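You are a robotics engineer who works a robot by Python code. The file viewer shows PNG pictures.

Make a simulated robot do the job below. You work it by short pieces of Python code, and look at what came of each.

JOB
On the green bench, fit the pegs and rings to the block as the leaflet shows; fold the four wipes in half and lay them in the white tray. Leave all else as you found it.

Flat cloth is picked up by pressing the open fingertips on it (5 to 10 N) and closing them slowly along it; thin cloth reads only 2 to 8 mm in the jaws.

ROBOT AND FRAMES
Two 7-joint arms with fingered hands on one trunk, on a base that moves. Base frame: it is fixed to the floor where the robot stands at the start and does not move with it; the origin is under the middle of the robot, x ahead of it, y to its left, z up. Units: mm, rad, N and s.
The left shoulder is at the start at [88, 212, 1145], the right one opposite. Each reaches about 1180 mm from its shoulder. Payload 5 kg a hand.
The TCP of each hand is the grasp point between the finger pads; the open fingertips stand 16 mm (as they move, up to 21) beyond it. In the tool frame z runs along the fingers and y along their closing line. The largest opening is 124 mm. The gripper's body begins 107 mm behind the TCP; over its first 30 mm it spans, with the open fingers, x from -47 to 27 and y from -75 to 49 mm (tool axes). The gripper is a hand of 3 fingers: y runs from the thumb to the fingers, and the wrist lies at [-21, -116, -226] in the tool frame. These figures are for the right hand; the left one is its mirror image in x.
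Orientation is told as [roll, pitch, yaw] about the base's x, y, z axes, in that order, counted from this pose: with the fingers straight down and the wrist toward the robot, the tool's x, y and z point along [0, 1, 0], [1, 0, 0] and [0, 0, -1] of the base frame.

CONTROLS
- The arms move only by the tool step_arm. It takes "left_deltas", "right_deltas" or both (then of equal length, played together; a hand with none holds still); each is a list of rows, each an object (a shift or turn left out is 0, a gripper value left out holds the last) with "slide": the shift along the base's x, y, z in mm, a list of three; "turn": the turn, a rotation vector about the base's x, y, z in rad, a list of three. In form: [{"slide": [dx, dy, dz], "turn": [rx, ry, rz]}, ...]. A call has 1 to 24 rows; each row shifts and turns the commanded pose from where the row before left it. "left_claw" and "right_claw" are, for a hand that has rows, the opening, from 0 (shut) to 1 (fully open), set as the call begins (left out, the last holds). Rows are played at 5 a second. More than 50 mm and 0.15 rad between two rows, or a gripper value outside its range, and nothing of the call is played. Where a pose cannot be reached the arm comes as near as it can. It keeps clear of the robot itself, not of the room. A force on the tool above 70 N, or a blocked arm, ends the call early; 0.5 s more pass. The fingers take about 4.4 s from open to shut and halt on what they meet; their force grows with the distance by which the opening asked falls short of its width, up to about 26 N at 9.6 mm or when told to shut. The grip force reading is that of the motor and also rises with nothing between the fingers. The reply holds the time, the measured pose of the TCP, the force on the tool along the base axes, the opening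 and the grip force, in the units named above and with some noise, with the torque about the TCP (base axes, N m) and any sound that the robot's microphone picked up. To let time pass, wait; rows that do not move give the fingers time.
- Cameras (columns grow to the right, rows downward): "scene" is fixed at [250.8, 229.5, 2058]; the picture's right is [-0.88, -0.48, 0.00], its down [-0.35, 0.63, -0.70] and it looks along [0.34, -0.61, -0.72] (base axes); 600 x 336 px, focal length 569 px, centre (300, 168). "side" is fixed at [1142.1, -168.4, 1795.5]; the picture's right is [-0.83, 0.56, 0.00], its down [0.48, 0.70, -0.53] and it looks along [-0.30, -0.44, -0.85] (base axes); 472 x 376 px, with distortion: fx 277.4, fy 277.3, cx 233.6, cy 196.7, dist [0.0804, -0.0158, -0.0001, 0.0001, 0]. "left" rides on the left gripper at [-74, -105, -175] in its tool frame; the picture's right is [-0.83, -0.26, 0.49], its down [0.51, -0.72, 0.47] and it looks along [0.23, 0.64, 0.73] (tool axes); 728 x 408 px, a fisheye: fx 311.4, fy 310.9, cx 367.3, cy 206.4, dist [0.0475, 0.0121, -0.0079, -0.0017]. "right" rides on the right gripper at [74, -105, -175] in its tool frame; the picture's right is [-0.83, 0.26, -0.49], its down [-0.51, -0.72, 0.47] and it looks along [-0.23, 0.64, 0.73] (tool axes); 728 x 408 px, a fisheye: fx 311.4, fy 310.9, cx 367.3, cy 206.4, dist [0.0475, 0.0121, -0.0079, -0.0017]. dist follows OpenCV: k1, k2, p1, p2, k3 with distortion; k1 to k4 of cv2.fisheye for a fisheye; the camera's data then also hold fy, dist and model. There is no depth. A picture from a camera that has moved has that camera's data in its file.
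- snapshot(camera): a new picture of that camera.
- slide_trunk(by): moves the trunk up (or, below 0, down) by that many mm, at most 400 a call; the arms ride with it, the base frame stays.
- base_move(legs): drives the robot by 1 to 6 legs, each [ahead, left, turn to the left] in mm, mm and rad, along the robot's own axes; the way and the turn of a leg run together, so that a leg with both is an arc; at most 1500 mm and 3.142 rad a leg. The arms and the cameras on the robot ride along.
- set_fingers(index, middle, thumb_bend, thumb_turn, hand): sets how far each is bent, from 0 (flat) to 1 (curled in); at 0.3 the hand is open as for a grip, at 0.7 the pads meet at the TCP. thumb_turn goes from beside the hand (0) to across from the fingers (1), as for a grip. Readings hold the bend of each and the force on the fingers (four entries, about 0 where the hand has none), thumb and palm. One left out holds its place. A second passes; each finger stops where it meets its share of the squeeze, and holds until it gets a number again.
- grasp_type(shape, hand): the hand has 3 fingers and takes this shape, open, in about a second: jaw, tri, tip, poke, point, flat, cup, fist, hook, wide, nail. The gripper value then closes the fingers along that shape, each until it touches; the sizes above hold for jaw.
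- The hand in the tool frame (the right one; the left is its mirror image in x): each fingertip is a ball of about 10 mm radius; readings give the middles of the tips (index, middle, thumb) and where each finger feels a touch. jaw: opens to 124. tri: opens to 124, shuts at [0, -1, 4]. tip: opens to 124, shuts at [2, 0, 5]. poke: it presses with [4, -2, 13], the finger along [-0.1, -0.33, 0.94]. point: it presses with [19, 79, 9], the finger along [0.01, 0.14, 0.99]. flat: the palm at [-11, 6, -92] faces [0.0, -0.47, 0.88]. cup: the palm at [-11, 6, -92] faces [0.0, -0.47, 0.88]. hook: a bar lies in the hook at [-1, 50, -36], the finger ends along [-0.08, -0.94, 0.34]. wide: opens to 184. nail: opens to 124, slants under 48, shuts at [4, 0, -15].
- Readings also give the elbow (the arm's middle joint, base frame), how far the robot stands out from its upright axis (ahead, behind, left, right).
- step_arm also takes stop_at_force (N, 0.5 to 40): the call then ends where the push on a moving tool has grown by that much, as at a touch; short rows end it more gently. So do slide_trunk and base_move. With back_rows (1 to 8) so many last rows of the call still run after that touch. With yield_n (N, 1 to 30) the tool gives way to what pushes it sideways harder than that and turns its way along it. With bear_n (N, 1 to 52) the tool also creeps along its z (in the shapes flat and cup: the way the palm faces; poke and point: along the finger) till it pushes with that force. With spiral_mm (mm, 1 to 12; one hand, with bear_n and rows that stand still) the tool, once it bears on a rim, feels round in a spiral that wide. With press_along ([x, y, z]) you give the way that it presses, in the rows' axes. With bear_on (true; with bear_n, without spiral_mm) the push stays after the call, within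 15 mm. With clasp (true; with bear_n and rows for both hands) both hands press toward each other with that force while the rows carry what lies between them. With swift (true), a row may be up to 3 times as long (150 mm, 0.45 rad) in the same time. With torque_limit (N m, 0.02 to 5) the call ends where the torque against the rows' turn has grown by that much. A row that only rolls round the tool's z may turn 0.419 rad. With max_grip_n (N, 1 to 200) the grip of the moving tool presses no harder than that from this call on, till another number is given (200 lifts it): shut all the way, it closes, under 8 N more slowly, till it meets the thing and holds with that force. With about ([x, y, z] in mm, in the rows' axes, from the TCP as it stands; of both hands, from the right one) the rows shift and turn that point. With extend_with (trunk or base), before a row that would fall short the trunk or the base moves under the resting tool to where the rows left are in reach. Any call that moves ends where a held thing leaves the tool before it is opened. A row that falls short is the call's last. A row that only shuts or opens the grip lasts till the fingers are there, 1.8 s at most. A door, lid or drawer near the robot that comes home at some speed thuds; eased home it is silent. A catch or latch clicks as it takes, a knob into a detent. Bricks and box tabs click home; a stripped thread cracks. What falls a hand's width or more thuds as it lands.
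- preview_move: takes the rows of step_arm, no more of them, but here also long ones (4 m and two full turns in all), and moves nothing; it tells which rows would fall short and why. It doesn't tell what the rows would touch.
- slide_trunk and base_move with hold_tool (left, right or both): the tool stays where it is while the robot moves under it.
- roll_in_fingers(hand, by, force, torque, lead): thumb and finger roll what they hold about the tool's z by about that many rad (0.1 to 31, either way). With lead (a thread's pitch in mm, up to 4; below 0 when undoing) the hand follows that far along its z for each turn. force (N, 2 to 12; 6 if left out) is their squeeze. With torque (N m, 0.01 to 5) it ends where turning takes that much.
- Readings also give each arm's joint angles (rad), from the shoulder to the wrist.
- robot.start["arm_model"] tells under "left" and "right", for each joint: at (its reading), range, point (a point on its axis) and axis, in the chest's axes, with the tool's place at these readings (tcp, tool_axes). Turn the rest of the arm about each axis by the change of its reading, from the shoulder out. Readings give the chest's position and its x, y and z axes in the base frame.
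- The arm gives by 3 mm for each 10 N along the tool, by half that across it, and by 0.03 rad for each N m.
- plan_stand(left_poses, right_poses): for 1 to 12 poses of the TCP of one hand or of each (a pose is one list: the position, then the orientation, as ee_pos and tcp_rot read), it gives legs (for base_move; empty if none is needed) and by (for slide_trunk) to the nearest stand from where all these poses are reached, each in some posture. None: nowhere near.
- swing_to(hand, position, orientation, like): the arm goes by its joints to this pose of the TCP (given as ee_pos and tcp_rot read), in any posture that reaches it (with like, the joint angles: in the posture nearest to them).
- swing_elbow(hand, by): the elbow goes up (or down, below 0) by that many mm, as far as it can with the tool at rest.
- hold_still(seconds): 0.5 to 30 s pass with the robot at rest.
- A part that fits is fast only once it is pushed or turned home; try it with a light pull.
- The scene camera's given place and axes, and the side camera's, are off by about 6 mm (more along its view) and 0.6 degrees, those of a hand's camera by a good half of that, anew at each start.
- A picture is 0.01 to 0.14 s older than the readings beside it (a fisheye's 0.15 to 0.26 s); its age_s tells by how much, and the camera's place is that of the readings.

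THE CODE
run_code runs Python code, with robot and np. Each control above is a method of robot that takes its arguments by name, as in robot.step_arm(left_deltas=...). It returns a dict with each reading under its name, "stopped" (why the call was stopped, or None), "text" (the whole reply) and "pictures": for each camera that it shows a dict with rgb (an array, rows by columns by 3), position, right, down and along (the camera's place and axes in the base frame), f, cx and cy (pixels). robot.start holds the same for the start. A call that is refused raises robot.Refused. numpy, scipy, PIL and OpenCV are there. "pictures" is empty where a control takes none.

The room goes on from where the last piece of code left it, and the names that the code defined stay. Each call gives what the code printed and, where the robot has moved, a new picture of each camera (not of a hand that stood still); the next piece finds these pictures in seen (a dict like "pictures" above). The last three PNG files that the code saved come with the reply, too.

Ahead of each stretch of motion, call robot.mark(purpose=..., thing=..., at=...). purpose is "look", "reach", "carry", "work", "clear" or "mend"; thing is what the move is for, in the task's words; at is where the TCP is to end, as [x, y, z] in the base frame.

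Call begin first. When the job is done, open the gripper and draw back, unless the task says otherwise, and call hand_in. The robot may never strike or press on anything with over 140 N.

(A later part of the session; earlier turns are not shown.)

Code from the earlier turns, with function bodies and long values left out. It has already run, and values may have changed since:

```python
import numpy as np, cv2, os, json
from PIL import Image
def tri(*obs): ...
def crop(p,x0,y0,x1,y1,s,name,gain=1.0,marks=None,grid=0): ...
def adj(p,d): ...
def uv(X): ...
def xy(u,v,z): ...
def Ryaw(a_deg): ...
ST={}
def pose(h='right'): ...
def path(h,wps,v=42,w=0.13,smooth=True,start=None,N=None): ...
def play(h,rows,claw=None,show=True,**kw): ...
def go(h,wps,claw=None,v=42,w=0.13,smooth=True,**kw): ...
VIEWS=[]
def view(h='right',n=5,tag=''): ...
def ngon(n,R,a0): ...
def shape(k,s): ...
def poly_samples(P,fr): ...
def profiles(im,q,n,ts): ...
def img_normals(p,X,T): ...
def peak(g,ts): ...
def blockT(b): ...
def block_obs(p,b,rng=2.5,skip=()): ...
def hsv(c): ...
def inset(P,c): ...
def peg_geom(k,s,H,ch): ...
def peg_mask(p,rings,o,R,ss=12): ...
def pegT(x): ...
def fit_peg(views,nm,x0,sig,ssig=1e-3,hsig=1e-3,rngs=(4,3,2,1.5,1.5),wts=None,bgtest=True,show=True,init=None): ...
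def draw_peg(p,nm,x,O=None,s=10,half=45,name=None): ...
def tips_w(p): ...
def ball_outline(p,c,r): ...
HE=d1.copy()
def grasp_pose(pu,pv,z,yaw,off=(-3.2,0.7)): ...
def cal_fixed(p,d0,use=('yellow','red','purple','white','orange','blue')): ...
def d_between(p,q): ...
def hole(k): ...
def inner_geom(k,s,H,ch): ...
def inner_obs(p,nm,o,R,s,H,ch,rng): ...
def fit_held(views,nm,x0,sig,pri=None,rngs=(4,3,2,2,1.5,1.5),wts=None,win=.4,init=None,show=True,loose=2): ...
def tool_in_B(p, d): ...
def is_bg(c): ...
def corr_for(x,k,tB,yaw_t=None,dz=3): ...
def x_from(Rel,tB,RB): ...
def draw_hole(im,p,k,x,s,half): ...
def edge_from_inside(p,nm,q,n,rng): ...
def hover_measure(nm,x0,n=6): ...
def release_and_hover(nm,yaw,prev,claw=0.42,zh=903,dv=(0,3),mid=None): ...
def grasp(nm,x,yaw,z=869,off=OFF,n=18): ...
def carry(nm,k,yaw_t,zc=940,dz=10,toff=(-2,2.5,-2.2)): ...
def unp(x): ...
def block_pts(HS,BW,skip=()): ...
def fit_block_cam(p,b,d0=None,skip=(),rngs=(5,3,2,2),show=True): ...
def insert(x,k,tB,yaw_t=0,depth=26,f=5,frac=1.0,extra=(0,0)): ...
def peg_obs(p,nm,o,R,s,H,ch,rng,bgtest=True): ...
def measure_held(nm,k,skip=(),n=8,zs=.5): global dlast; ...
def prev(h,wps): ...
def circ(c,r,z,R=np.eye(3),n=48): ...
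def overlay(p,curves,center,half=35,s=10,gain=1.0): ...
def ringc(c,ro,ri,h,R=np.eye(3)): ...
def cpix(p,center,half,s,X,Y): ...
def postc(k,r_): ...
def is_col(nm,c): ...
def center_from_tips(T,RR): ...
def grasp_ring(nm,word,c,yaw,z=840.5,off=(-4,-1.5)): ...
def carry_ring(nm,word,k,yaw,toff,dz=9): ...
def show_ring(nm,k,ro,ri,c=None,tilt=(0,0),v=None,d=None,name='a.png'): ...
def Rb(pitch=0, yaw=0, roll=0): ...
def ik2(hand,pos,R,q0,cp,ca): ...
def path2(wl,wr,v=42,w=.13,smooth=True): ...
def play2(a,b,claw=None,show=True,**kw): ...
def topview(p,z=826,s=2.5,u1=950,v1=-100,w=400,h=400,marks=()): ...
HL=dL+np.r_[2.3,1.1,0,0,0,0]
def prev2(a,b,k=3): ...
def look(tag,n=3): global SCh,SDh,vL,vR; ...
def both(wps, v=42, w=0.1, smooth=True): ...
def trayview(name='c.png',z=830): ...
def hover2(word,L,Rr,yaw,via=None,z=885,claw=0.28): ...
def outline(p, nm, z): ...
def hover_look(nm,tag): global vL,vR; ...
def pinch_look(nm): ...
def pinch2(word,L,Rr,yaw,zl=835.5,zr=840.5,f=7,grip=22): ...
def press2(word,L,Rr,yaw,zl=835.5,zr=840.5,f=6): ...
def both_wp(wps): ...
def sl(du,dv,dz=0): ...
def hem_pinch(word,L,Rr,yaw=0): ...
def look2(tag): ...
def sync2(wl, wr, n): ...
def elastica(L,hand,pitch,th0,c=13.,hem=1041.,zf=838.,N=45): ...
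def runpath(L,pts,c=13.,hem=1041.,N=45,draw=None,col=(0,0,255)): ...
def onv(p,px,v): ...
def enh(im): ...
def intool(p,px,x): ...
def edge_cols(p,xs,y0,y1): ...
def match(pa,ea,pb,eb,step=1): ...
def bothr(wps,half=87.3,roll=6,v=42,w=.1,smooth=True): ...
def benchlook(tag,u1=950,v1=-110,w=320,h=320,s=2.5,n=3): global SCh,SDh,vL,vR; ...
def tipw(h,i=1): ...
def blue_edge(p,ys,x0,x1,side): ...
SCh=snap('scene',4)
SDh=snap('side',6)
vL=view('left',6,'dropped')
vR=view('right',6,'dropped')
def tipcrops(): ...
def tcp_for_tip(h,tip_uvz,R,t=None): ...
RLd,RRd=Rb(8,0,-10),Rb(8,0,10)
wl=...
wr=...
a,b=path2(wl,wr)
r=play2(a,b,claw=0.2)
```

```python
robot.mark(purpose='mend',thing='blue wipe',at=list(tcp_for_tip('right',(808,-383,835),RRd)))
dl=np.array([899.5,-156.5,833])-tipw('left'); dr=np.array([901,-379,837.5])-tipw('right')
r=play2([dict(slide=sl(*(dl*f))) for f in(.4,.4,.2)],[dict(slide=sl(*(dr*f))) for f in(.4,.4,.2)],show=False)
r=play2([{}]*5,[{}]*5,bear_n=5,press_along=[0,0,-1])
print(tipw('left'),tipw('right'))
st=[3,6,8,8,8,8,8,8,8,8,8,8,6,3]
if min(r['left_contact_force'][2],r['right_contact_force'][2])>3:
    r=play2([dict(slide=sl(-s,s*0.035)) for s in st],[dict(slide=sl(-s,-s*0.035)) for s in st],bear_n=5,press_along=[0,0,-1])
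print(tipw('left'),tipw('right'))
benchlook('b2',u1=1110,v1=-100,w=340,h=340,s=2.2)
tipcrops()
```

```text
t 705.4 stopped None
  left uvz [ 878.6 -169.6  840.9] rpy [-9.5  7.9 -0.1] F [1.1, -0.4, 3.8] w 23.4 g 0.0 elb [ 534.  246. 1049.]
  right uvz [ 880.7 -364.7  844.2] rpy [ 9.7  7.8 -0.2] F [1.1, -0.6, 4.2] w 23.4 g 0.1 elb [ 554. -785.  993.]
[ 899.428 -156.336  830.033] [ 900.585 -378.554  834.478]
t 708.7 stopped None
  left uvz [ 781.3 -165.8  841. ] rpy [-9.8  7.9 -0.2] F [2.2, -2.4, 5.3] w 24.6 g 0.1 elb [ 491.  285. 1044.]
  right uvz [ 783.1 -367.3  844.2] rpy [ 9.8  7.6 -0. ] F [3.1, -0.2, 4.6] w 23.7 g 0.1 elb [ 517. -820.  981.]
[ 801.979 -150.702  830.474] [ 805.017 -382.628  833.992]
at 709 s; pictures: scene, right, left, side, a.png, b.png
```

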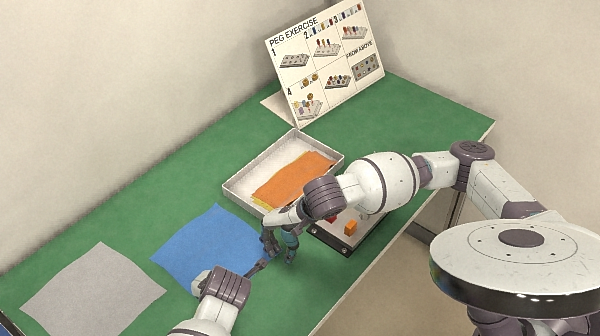

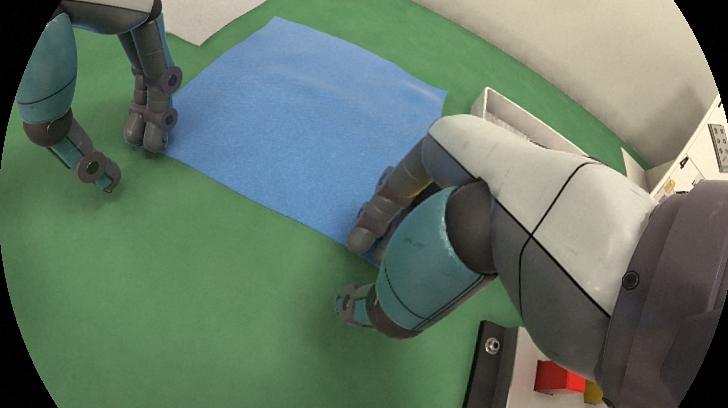

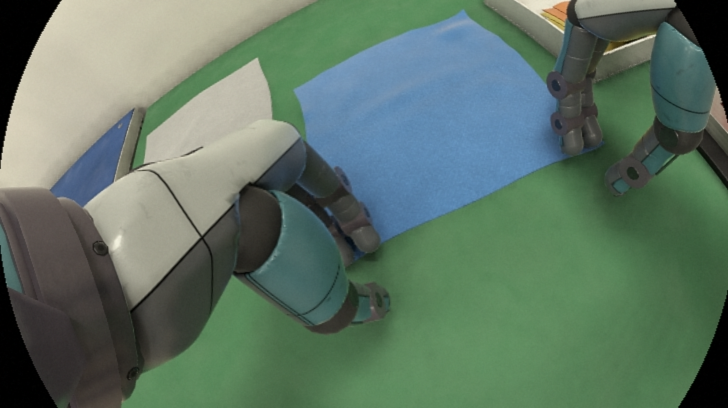

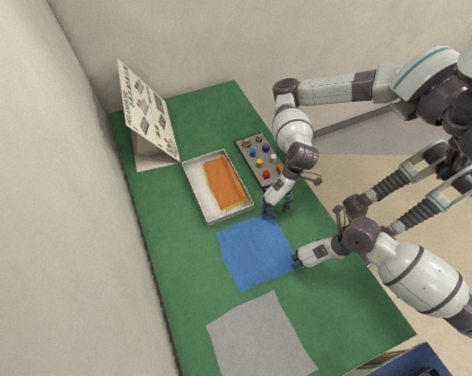

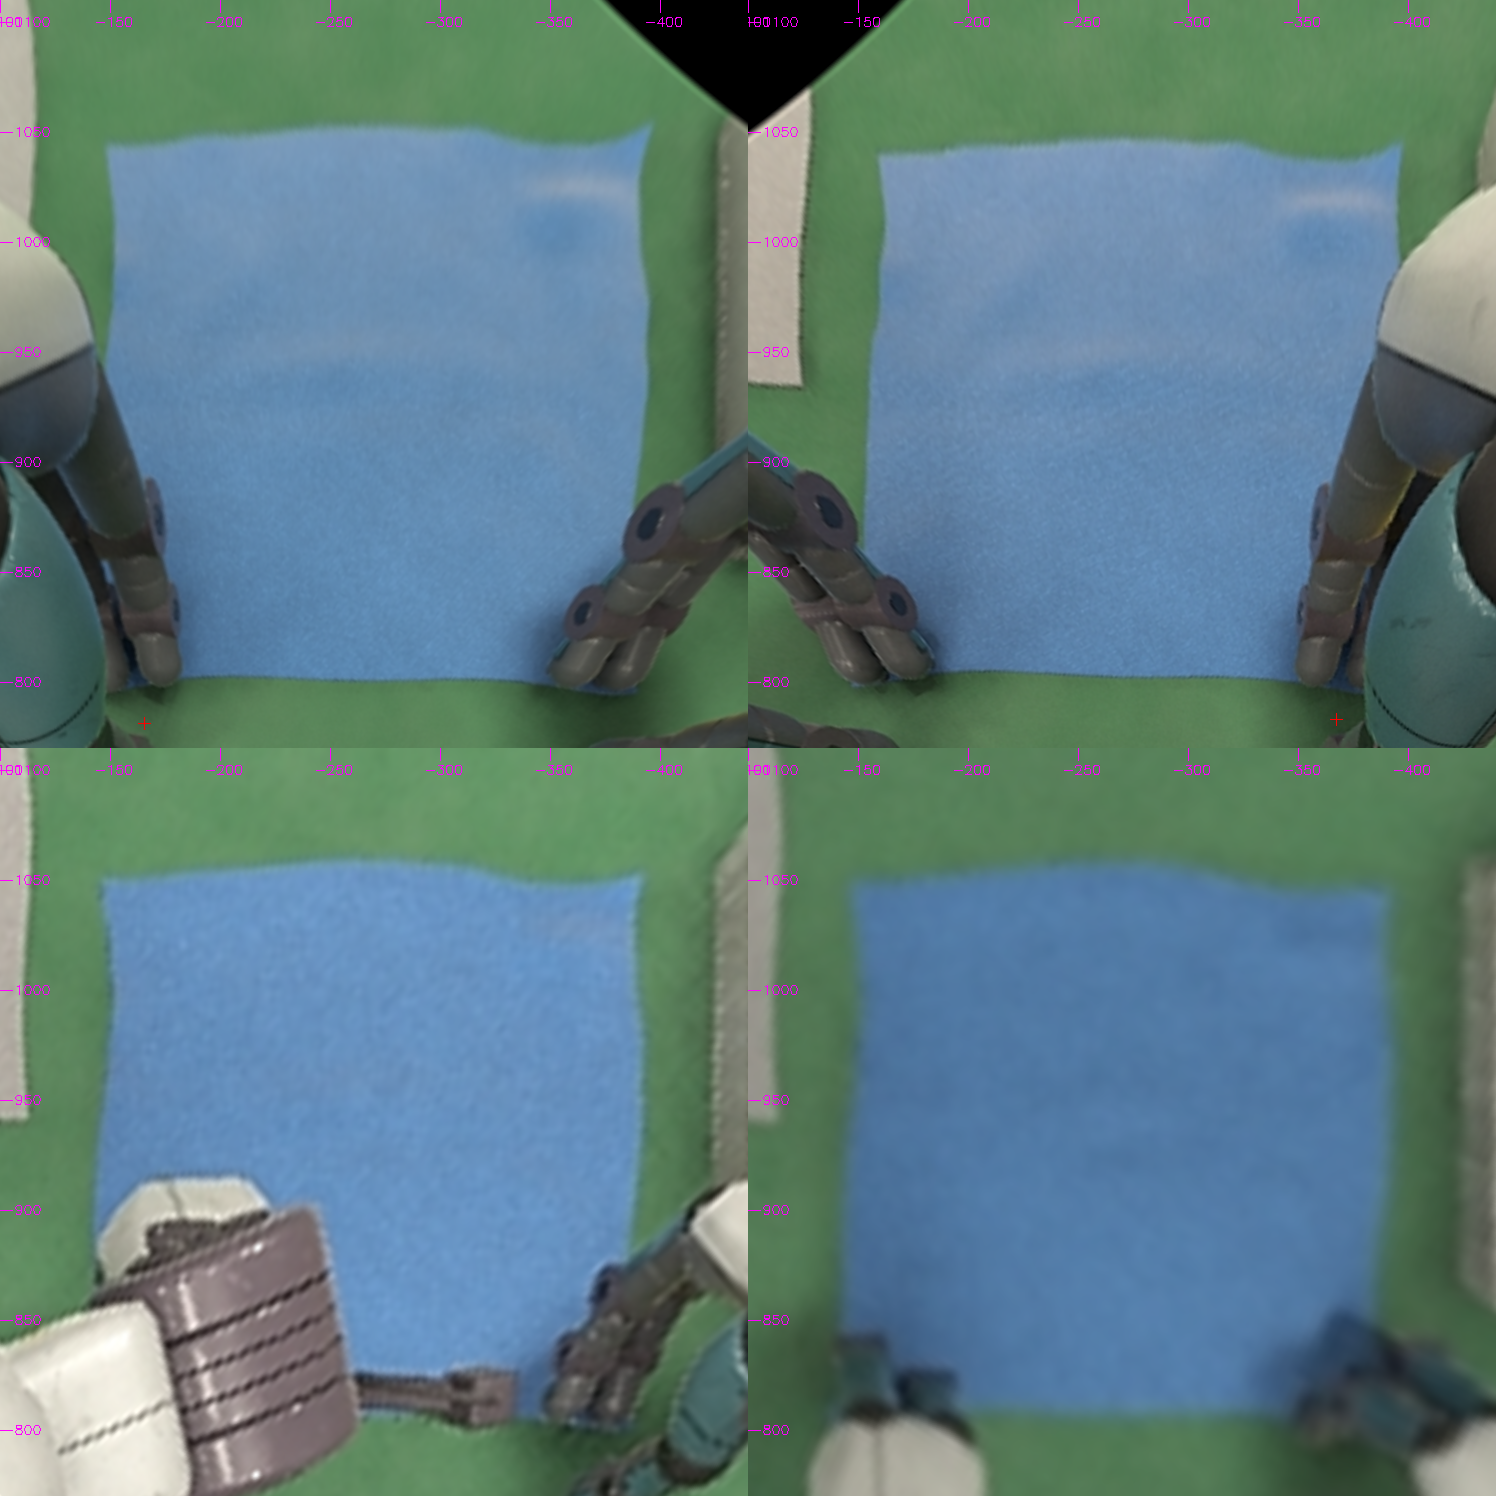

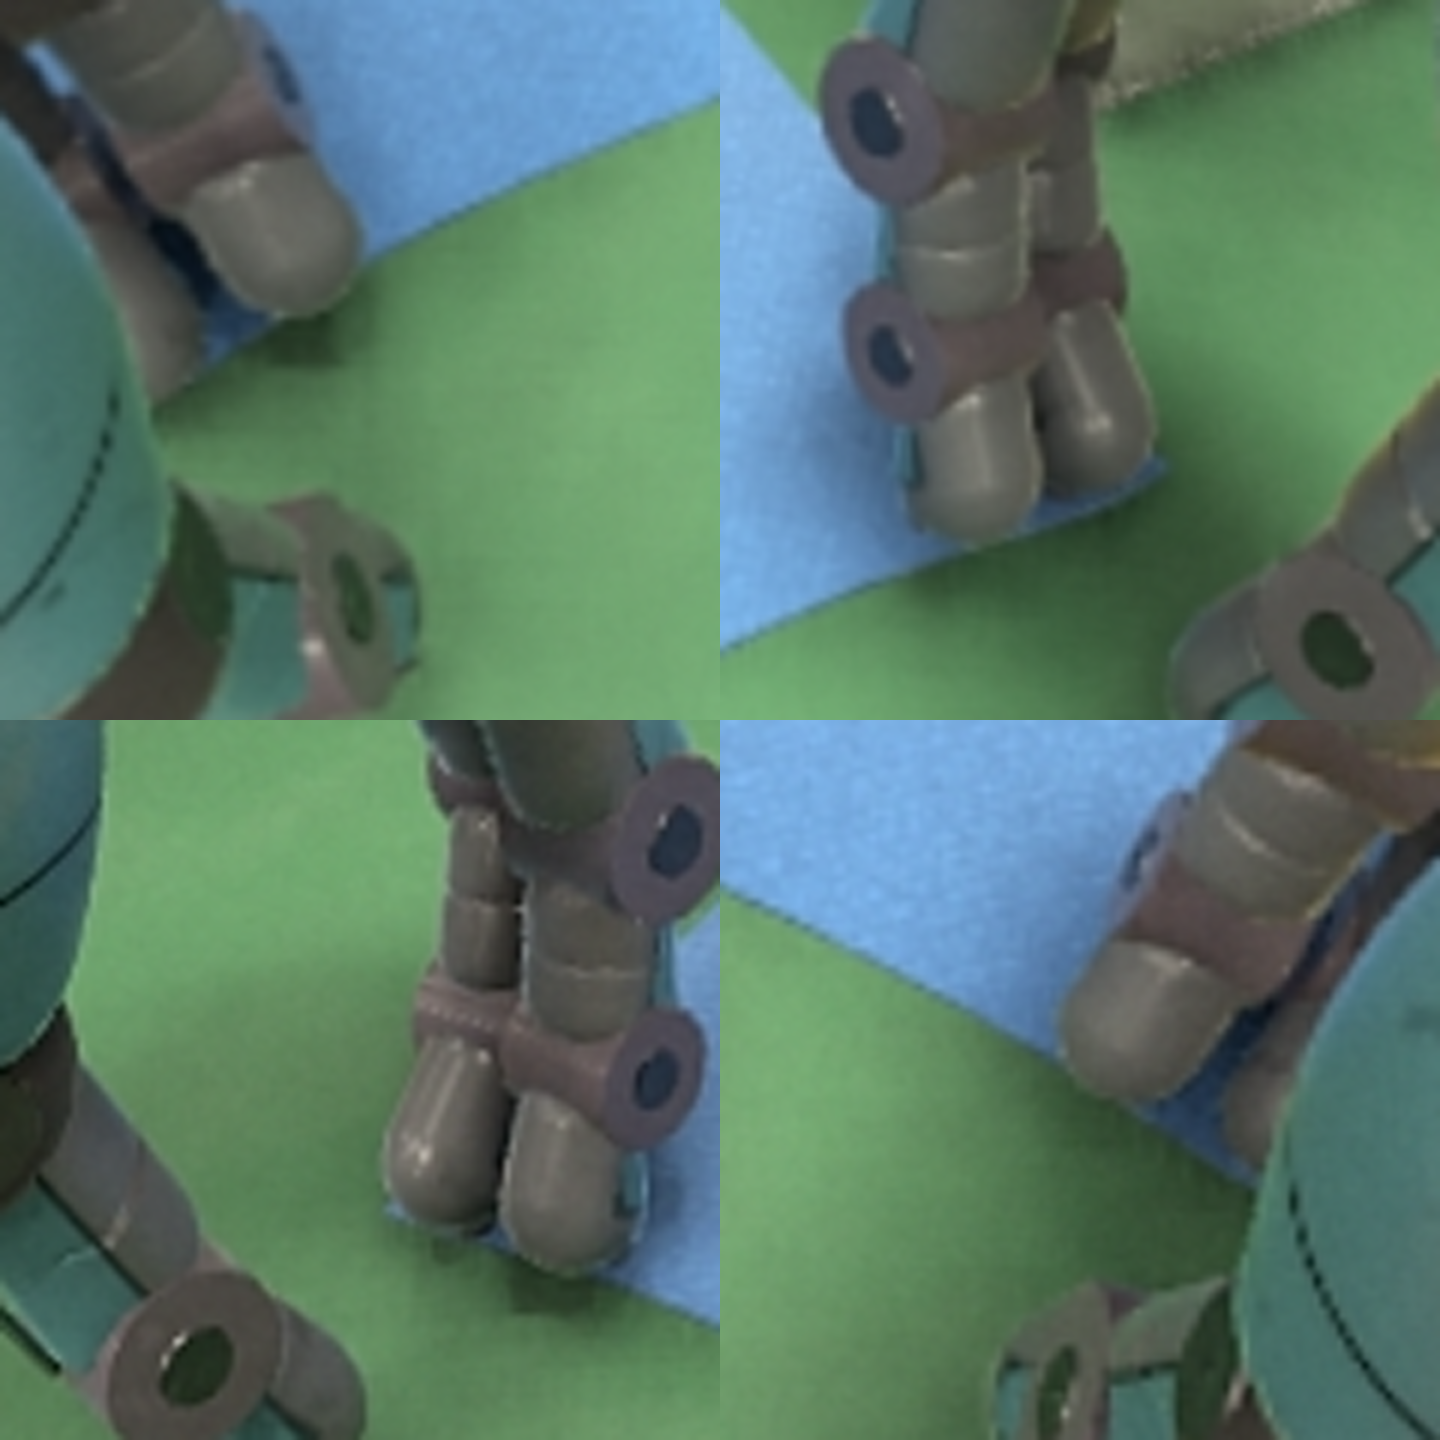

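```python
L=(927.5,-167); Rr=(928,-375)
robot.mark(purpose='reach',thing='blue wipe',at=list(xy(*Rr,841)))
r=play2([dict(slide=[0,0,z]) for z in (5,10)],[dict(slide=[0,0,z]) for z in (5,10)],show=False)
wl=[(xy(800,-166,872),Rb(6,0,-8),20),(xy(910,-167,872),Rb(0),25),(xy(*L,858),Rb(0),12)]
wr=[(xy(802,-368,876),Rb(6,0,8),20),(xy(911,-375,876),Rb(0),25),(xy(*Rr,862),Rb(0),12)]
a,b=path2(wl,wr); prev2(a,b)
r=play2(a,b,claw=0.34)
for h in('left','right'): print(h,[tipw(h,i).round(1) for i in range(3)])
benchlook('b3',u1=1090,v1=-100,w=340,h=340,s=2.2)
```

```text
10 every row is in reach
left fingertips at the last pose, as now bent (base frame): [[899.0, -355.0, 853.0], [904.0, -331.0, 853.0], [856.0, -337.0, 853.0]]
right fingertips at the last pose, as now bent (base frame): [[863.0, -541.0, 857.0], [858.0, -565.0, 856.0], [816.0, -541.0, 858.0]]
t 712.0 stopped None
  left uvz [ 928.1 -167.5  857.6] rpy [-0.1 -0.2 -0.2] F [-0.4, -0.2, 1.4] w 39.3 g 0.1 elb [ 560.  219. 1056.]
  right uvz [ 928.4 -375.5  861.1] rpy [0.  0.3 0.2] F [-0.1, 0.0, -0.3] w 38.1 g 0.0 elb [ 576. -762. 1007.]
left [array([ 959. , -176.5,  852.6]), array([ 958.6, -152.5,  852.7]), array([ 895.8, -166.7,  853.8])]
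right [array([ 959.1, -366.8,  856.4]), array([ 958. , -391.7,  855.8]), array([ 896.1, -375.5,  857. ])]
at 712 s; pictures: scene, right, left, side, a.png
```

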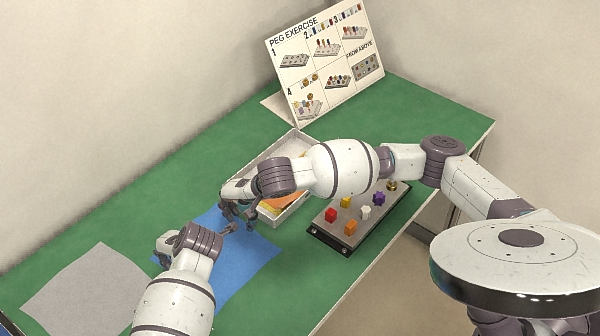

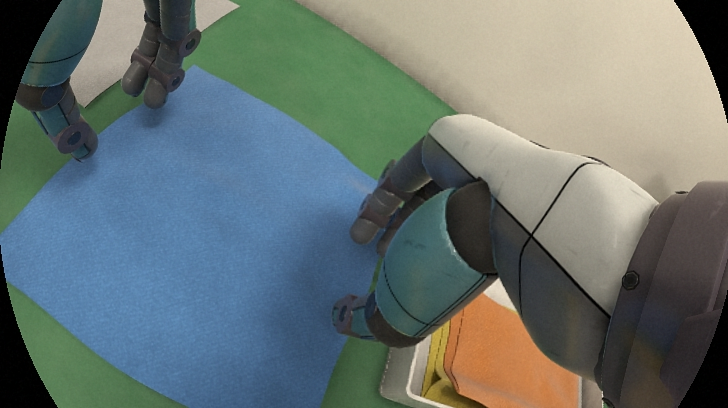

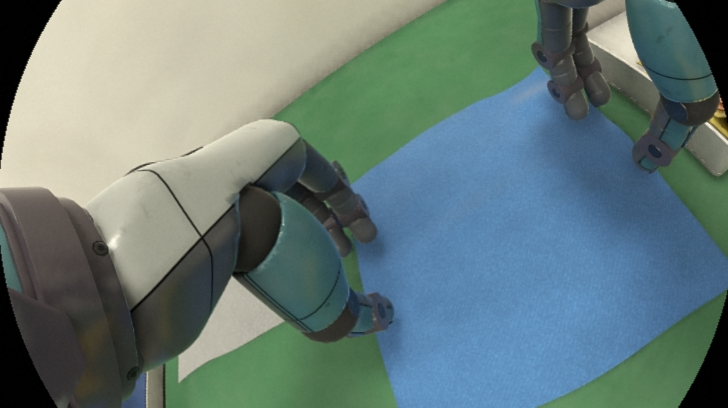

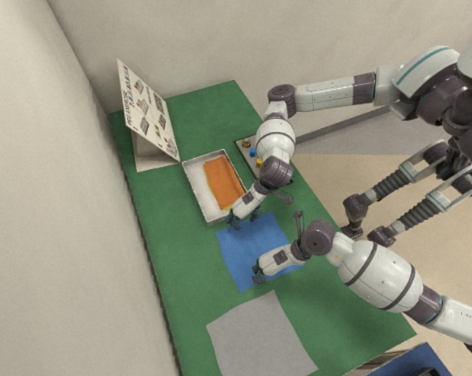

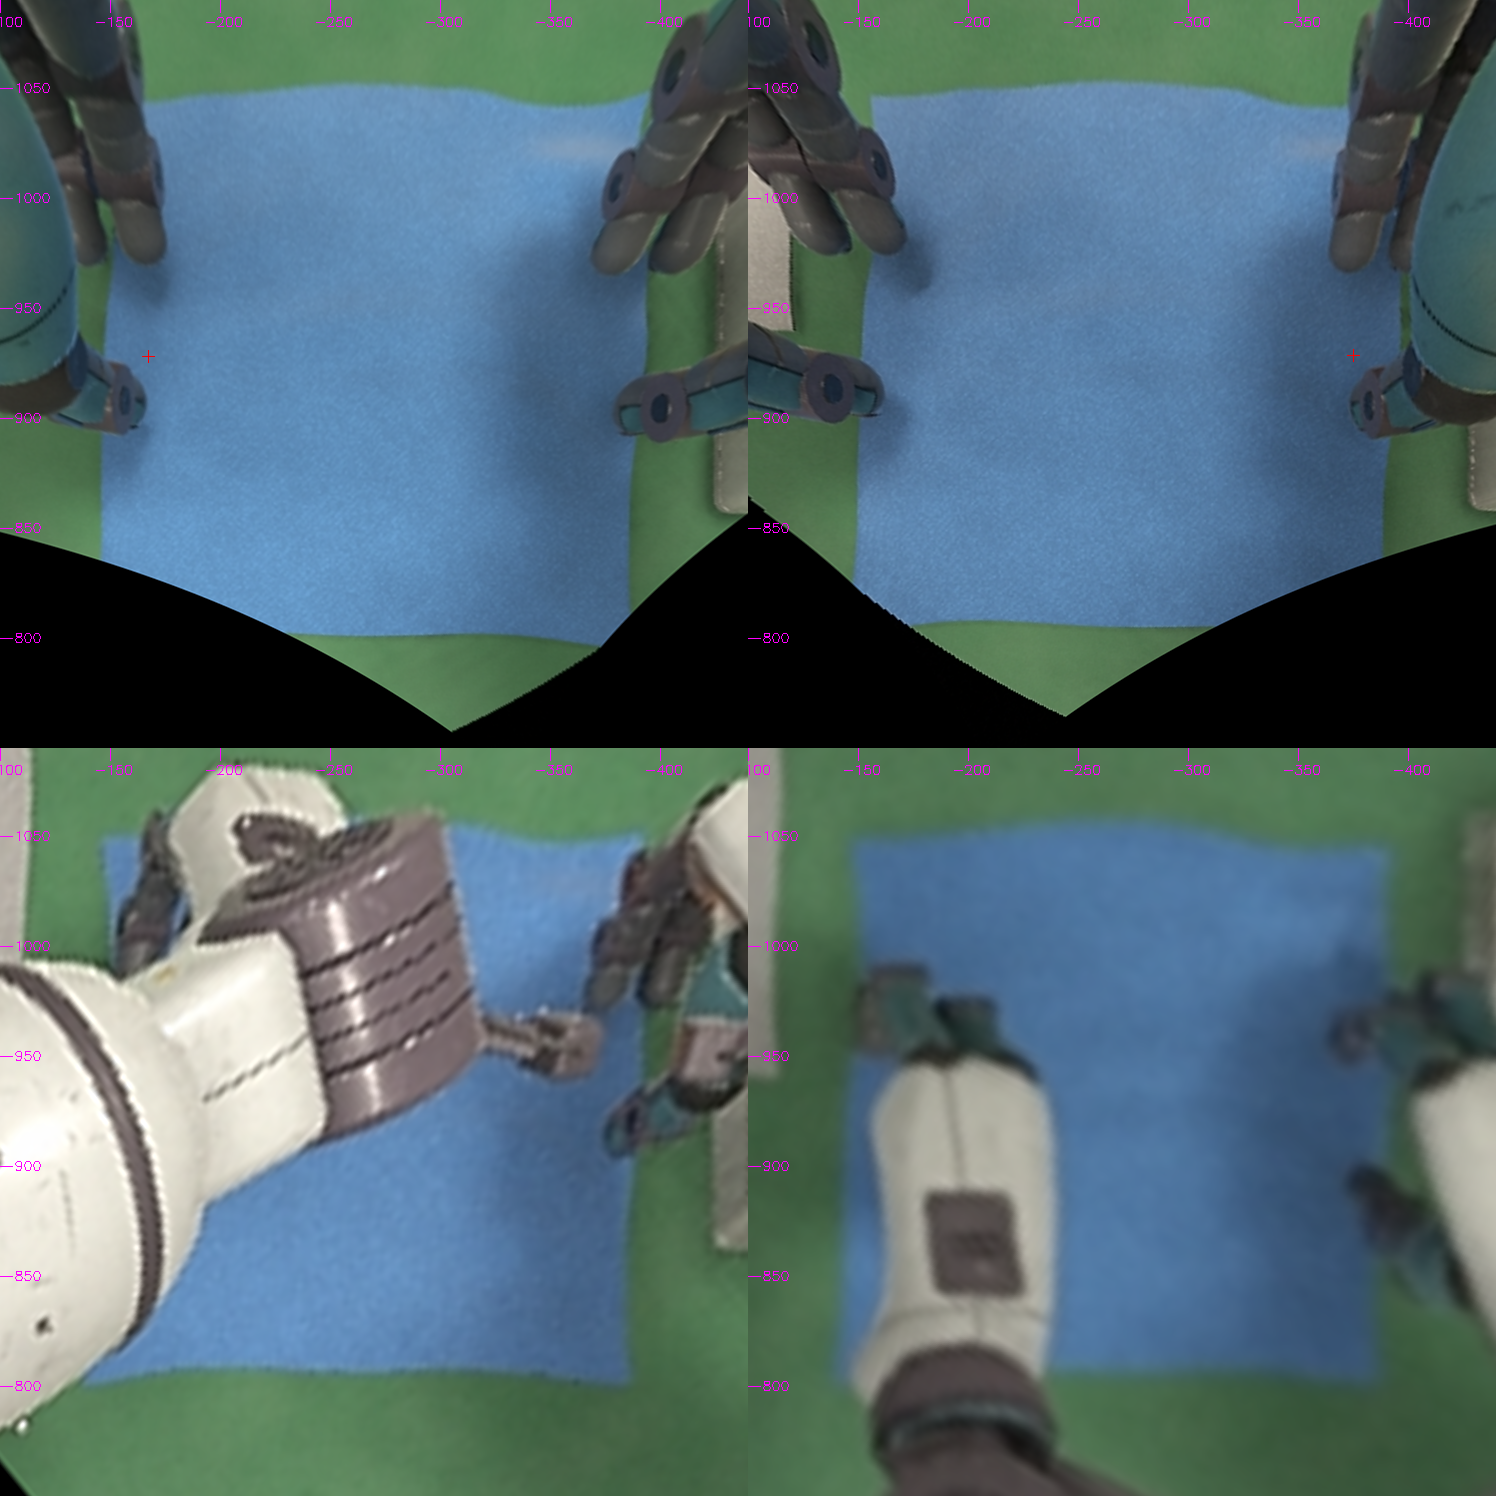

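```python
L=(927.5,-168); Rr=(928.5,-373.5)
r=pinch2('blue wipe',L,Rr,0,f=6.5)
if r is not None and not r['stopped']:
    robot.mark(purpose='work',thing='blue wipe',at=list(xy(*Rr,880)))
    zz=[2,2,1,0,3,6,8,8,6,3]
    r=play2([dict(slide=[0,0,z]) for z in zz],[dict(slide=[0,0,z]) for z in zz],claw=0.0)
    for h in('left','right'): print(r[h+'_fingertips'])
benchlook('b4',u1=1090,v1=-100,w=340,h=340,s=2.2)
tipcrops()
```

```text
t 715.0 stopped None
  left uvz [ 927.  -168.5  835.5] rpy [ 0.3 -0.2  0.3] F [0.5, -0.6, 5.5] w 44.4 g 2.2 elb [ 560.  216. 1044.]
  right uvz [ 928.  -373.1  839.5] rpy [ 0.3 -0.5  0.1] F [0.1, -1.2, 6.1] w 43.5 g 0.1 elb [ 571. -761.  993.]
t 719.3 stopped None
  left uvz [ 927.6 -168.7  837.9] rpy [ 0.2 -0.1  0.3] F [0.2, -0.4, 7.7] w 2.7 g 22.0 elb [ 560.  216. 1044.]
  right uvz [ 928.5 -374.4  837.9] rpy [ 0.5 -0.4  0.1] F [2.4, -1.2, 5.8] w 1.5 g 21.9 elb [ 570. -762.  992.]
[[-8.7, 10.0, 5.4], [16.0, 5.8, 1.8], [-2.9, -3.8, 0.8]]
[[9.6, 0.4, 4.6], [-14.7, 16.6, 1.9], [-4.7, 4.0, -1.7]]
t 721.3 stopped stopped in row 8 (right hand): the held thing left the tool; the commanded pose is now the measured one
  left uvz [ 927.2 -168.   856.3] rpy [0.3 0.1 0.3] F [0.0, -0.2, 1.2] w 0.0 g 21.7 elb [ 561.  216. 1051.]
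  right uvz [ 928.2 -373.5  856.8] rpy [ 0.3 -0.1  0.2] F [0.1, 0.1, 0.0] w 0.9 g 22.1 elb [ 574. -760. 1000.]
STOPPED stopped in row 8 (right hand): the held thing left the tool; the commanded pose is now the measured one
[[-8.6, 8.8, 4.5], [15.2, 2.8, 2.2], [-0.1, -2.4, -0.2]]
[[10.3, -1.4, 3.4], [-15.6, 16.3, 2.9], [-3.9, 4.3, -1.1]]
at 721 s; pictures: scene, right, left, side, a.png, b.png
```

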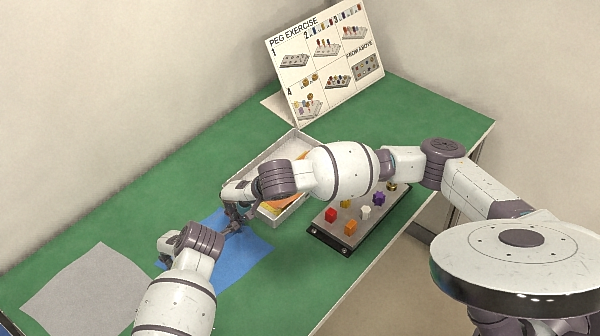

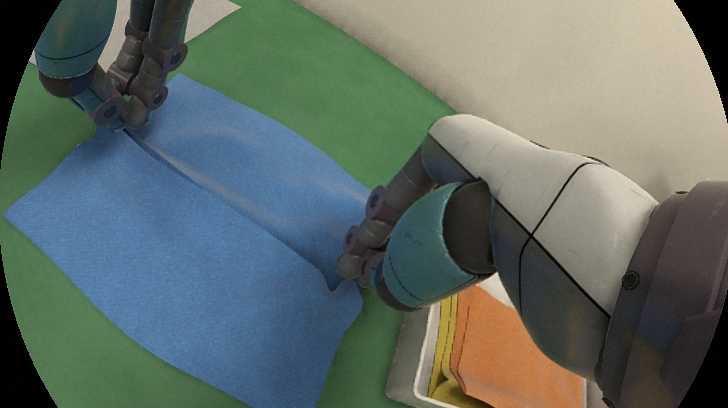

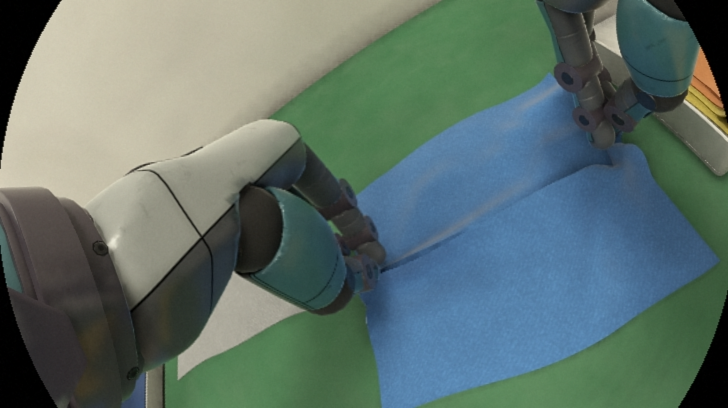

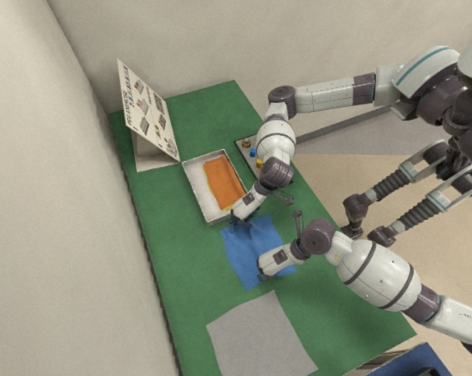

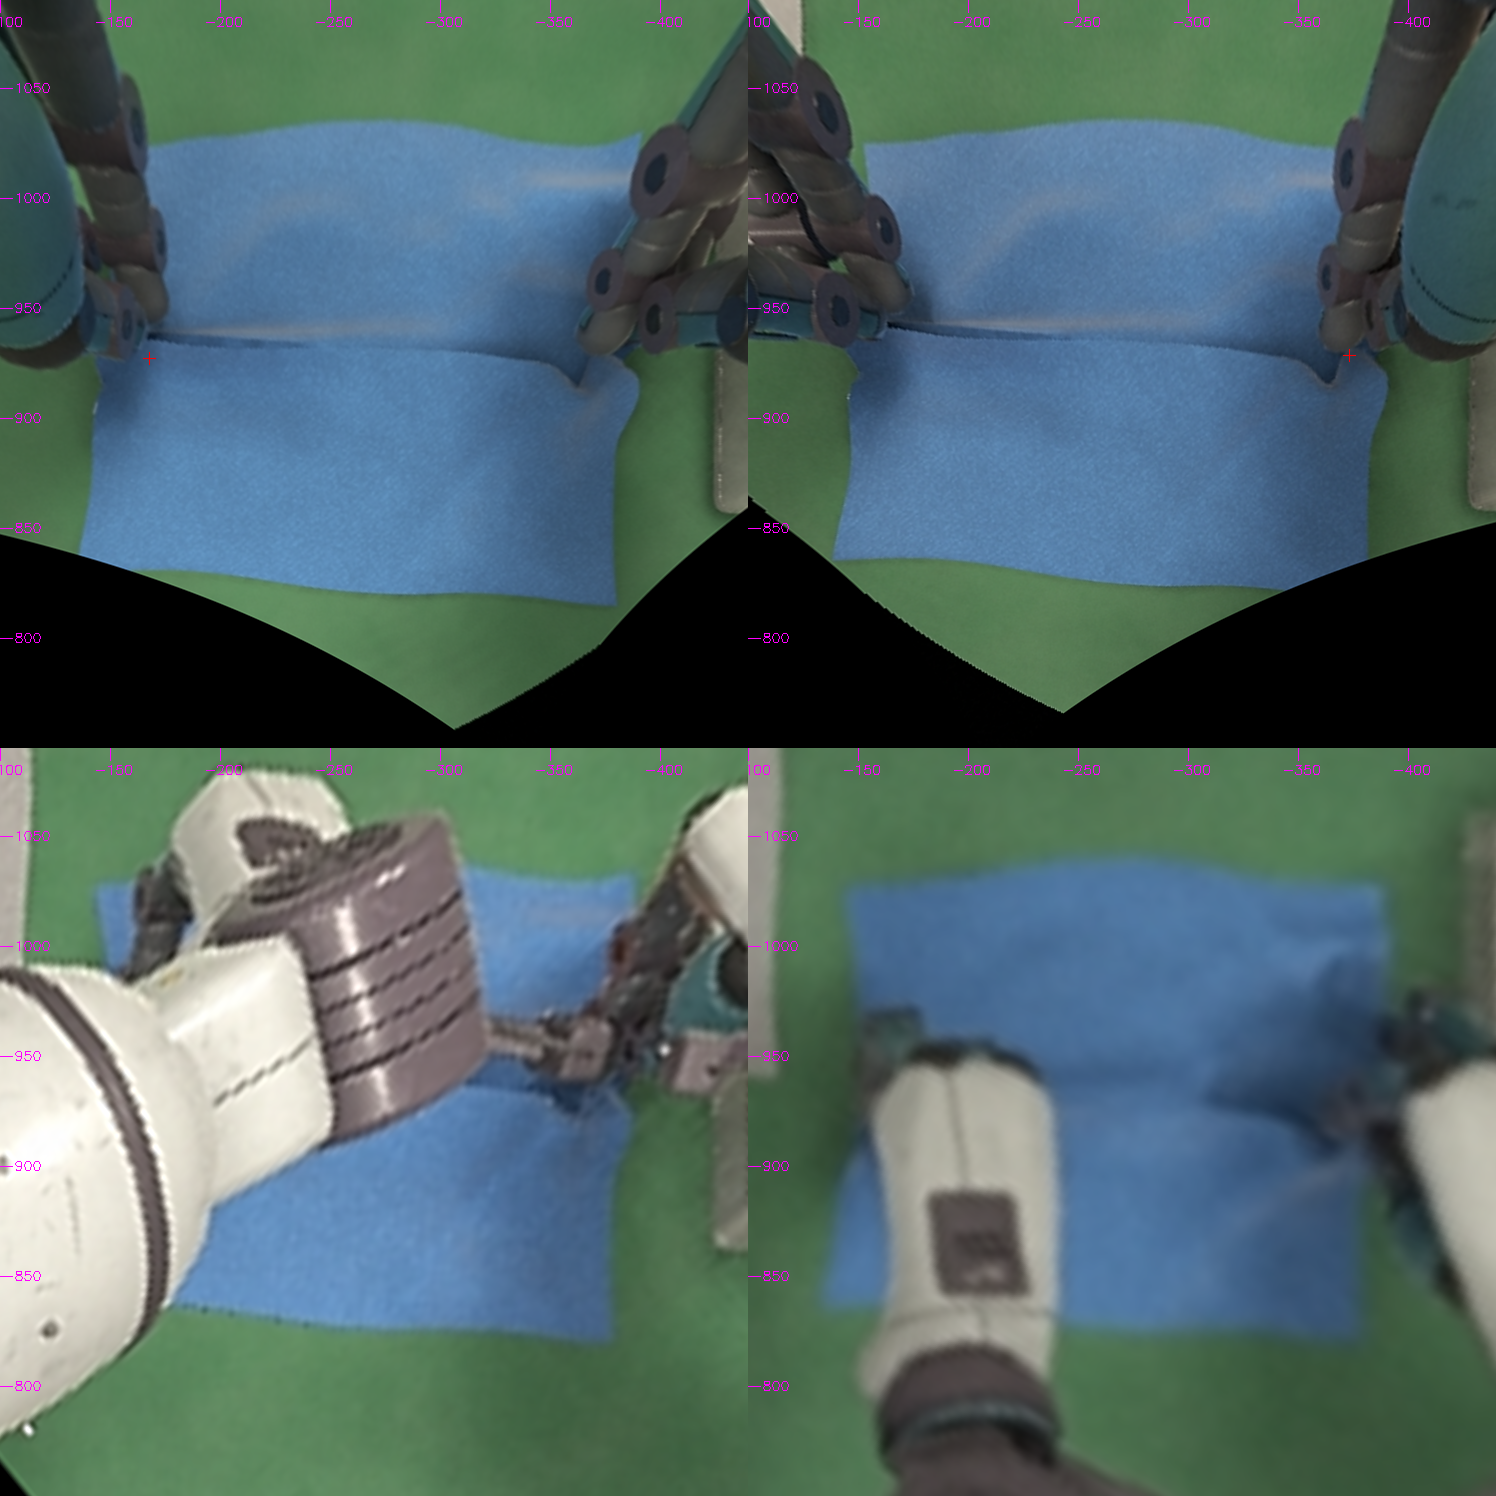

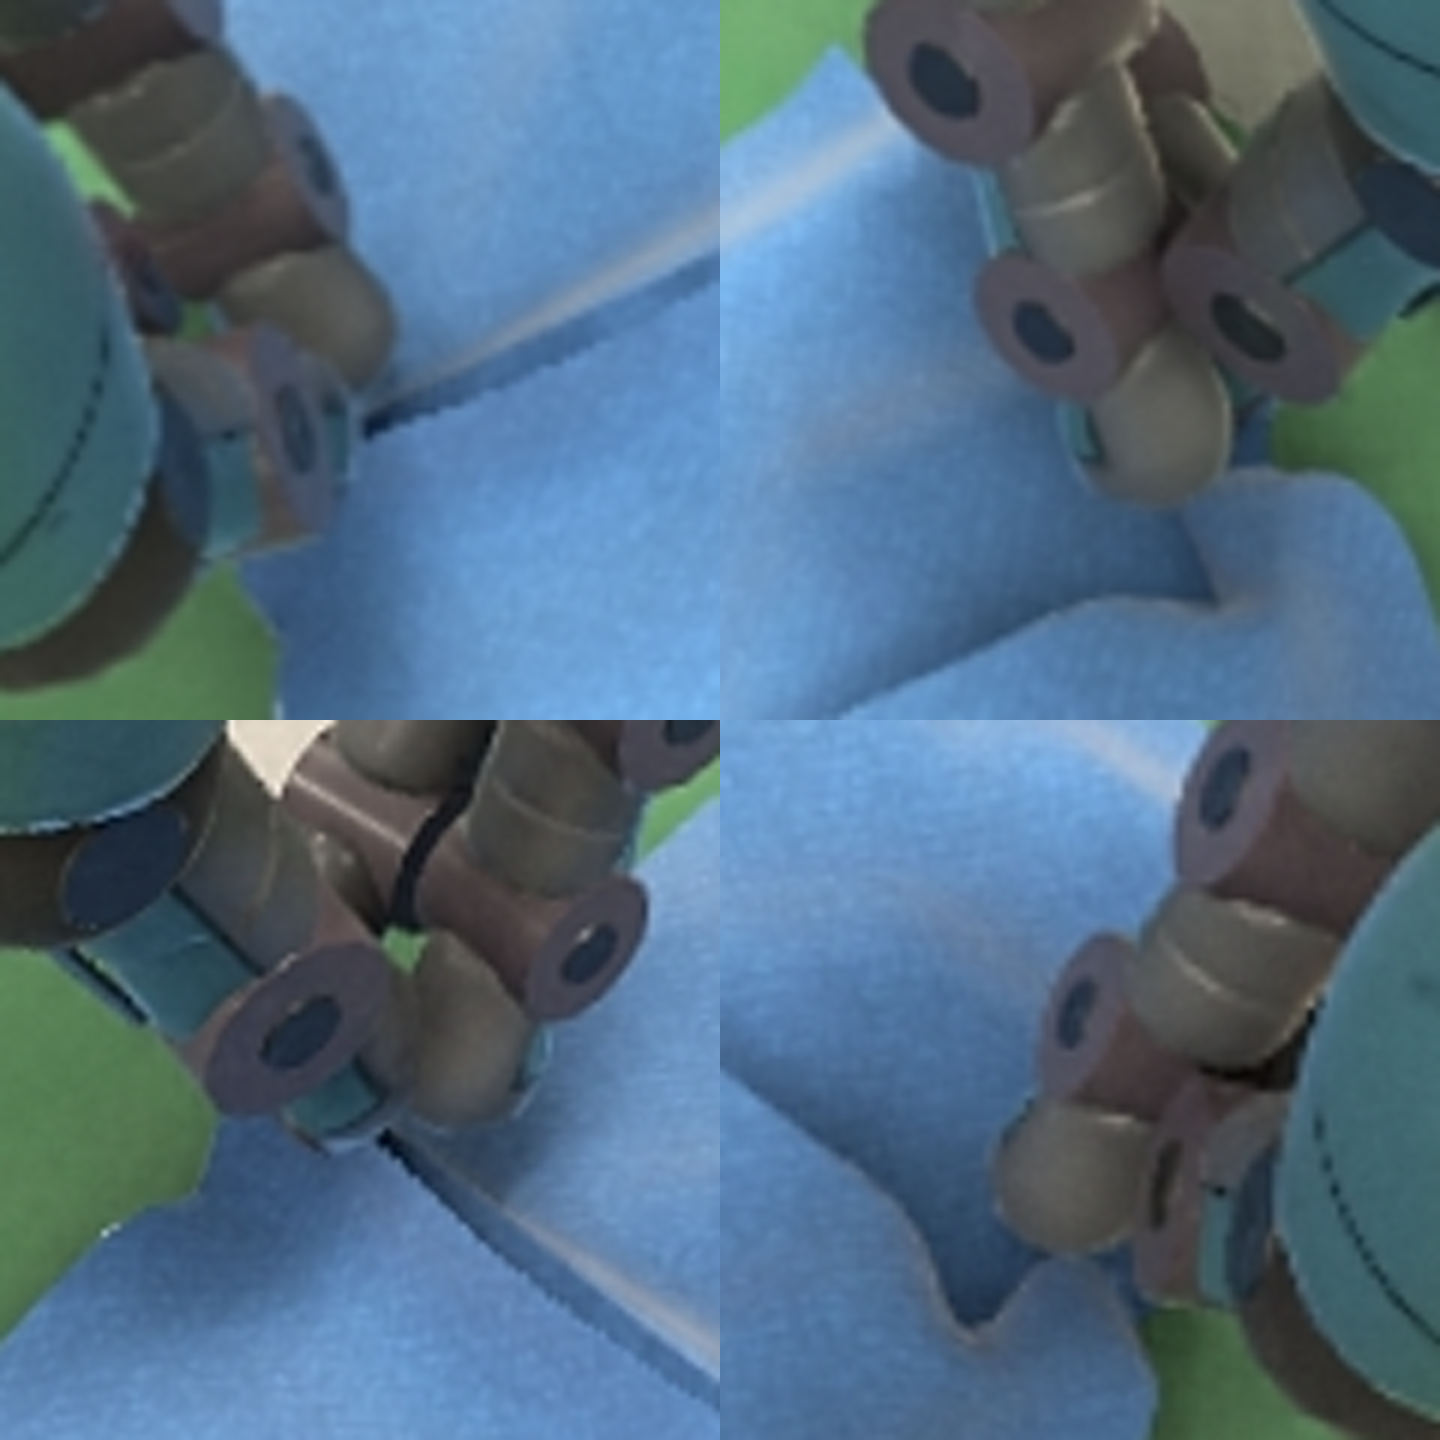

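```python
aL,aR=adj(vL,HL),adj(vR,HE)
for nm,pl,pr in (('kink',(365.8,306.7),(93.3,138.3)),('speck',(366.7,318.3),(78.3,145)),('r valley',(530+(1215-720)/6,65+600/6),(290+(975-720)/6,190+(1335-720)/6)),('r top',(530+(1195-720)/6,65+490/6),(290+(1055-720)/6,190+(1265-720)/6))):
    X,e=tri((aL,np.array([pl])),(aR,np.array([pr]))); print(nm,uv(X).round(1),e)
vL2=view('left',8,'b4b'); vR2=view('right',8,'b4b')
Image.fromarray(np.hstack([crop(vL2,340,230,440,350,8,None,gain=1.3,grid=20),crop(vR2,60,70,170,190,8,None,gain=1.3,grid=20)])).save('a.png')
Image.fromarray(np.hstack([crop(vL2,560,100,680,220,7,None,gain=1.3,grid=20),crop(vR2,280,220,400,340,7,None,gain=1.3,grid=20)])).save('b.png')
print([(i,v['tag']) for i,v in enumerate(VIEWS)][::2])
```

```text
kink [ 924.1 -140.6  810.7] [3.9, 3.9]
speck [ 908.4 -143.9  822. ] [2.7, 2.7]
r valley [ 922.1 -371.4  807.3] [1.0, 1.0]
r top [ 931.9 -375.2  817.5] [0.9, 0.9]
[(0, 'stand'), (2, 'over blue'), (4, 'blue grasp'), (6, 'blue touch'), (8, 'over yellow'), (10, 'yellow over hole'), (12, 'over red'), (14, 'red over hole'), (16, 'purple grasp'), (18, 'purple over hole'), (20, 'white grasp'), (22, 'over orange'), (24, 'orange over hole'), (26, 'ringS grasp'), (28, 'over ringL'), (30, ''), (32, 'over yellow wipe high'), (34, 'hover yellow'), (36, 'pinch yellow'), (38, 'hang yellow'), (40, 'yellow over rim'), (42, 'yellow behind rim'), (44, 'yellow laid'), (46, 'yellow done'), (48, 'yellow smoothed'), (50, 'hover orange'), (52, 'pinch orange'), (54, 'pinch orange'), (56, 'pinch orange'), (58, 'hang orange'), (60, 'ctx'), (62, 'orange over tray'), (64, 'orange laying'), (66, 'orange laid'), (68, 'orange laid z'), (70, 'orange stroke1'), (72, 'orange back'), (74, 'orange stroke2'), (76, 'orange over pleat'), (78, 'orange prepinch'),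 (80, 'orange ridge pinch'), (82, 'orange ridge lift'), (84, 'orange prepinch2'), (86, 'orange ridge lift2'), (88, 'orange ridge lift3'), (90, 'orange ridge released'), (92, 'hover blue'), (94, 'pinch blue'), (96, 'pinch blue'), (98, 'pinch blue'), (100, 'pinch blue'), (102, 'pinch blue'), (104, 'hover blue2'), (106, 'pinch blue'), (108, 'pinch blue'), (110, 'near hem'), (112, 'near hem pulled'), (114, 'hover blue3'), (116, 'pinch blue'), (118, 'pinch blue'), (120, 'pinch blue'), (122, 'blue over tray'), (124, 'blue laying'), (126, 'blue before rim'), (128, 'blue laying2'), (130, 'blue lifted out'), (132, 'blue laying3'), (134, 'orange swept'), (136, 'blue on bench'), (138, 'blue top hem'), (140, 'blue top pulled'), (142, 'blue hem hover'), (144, 'pinch blue'), (146, 'pre lift'), (148, 'lift blue'), (150, 'hang blue'), (152, 'hang blue2'), (154, 'hang blue3'), (156, 'lay blue1'), (158, 'lay blue2'), (160, 'lay blue2'), (162, 'lay blue3'), (164, 'lay blue4'), (166, 'lay blue5'), (168, 'lay blue6'), (170, 'blue6'), (172, 'lay blue7'), (174, 'lay blue8'), (176, 'lay blue9'), (178, 'lay blue10'), (180, 'lay blue11'), (182, 'lay blue12'), (184, 'b12'), (186, 'blue stroke'), (188, 'blue done?'), (190, 'b13'), (192, 'b14'), (194, 'shift'), (196, 'shift'), (198, 'shift'), (200, 'over tuck'), (202, 'down tuck'), (204, 'pinch tuck'), (206, 'pinch tuck'), (208, 'lift tuck'), (210, 'b15'), (212, 'over crease L'), (214, 'resume'), (216, 'left crease pinch'), (218, 'right over crease'), (220, 'left raised'), (222, 'crease'), (224, 'right crease pinch'), (226, 'lifted blue'), (228, 'hang'), (230, 'laid'), (232, 'over hem'), (234, 'pressed corners'), (236, 'drag 1'), (238, 'drag 2'), (240, 'hover blue'), (242, 'pinch blue'), (244, 'lift blue'), (246, 'hang'), (248, 'blue over rim'), (250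, 'rim'), (252, 'blue laid'), (254, 'mid off'), (256, 'relift'), (258, 'hang'), (260, 'hang'), (262, 'dropped'), (264, 'dragged'), (266, 'right repinch'), (268, 'right test'), (270, 'drag back'), (272, 'over corners'), (274, 'unroll 1'), (276, 'unroll 2'), (278, 'hover blue'), (280, 'pinch blue'), (282, 'lift blue'), (284, 'right again'), (286, 'right again'), (288, 'right test'), (290, 'spread'), (292, 'b0'), (294, 'b1'), (296, 'b2'), (298, 'b3'), (300, 'b4'), (302, 'b4b')]
at 721 s; pictures: a.png, b.png
```

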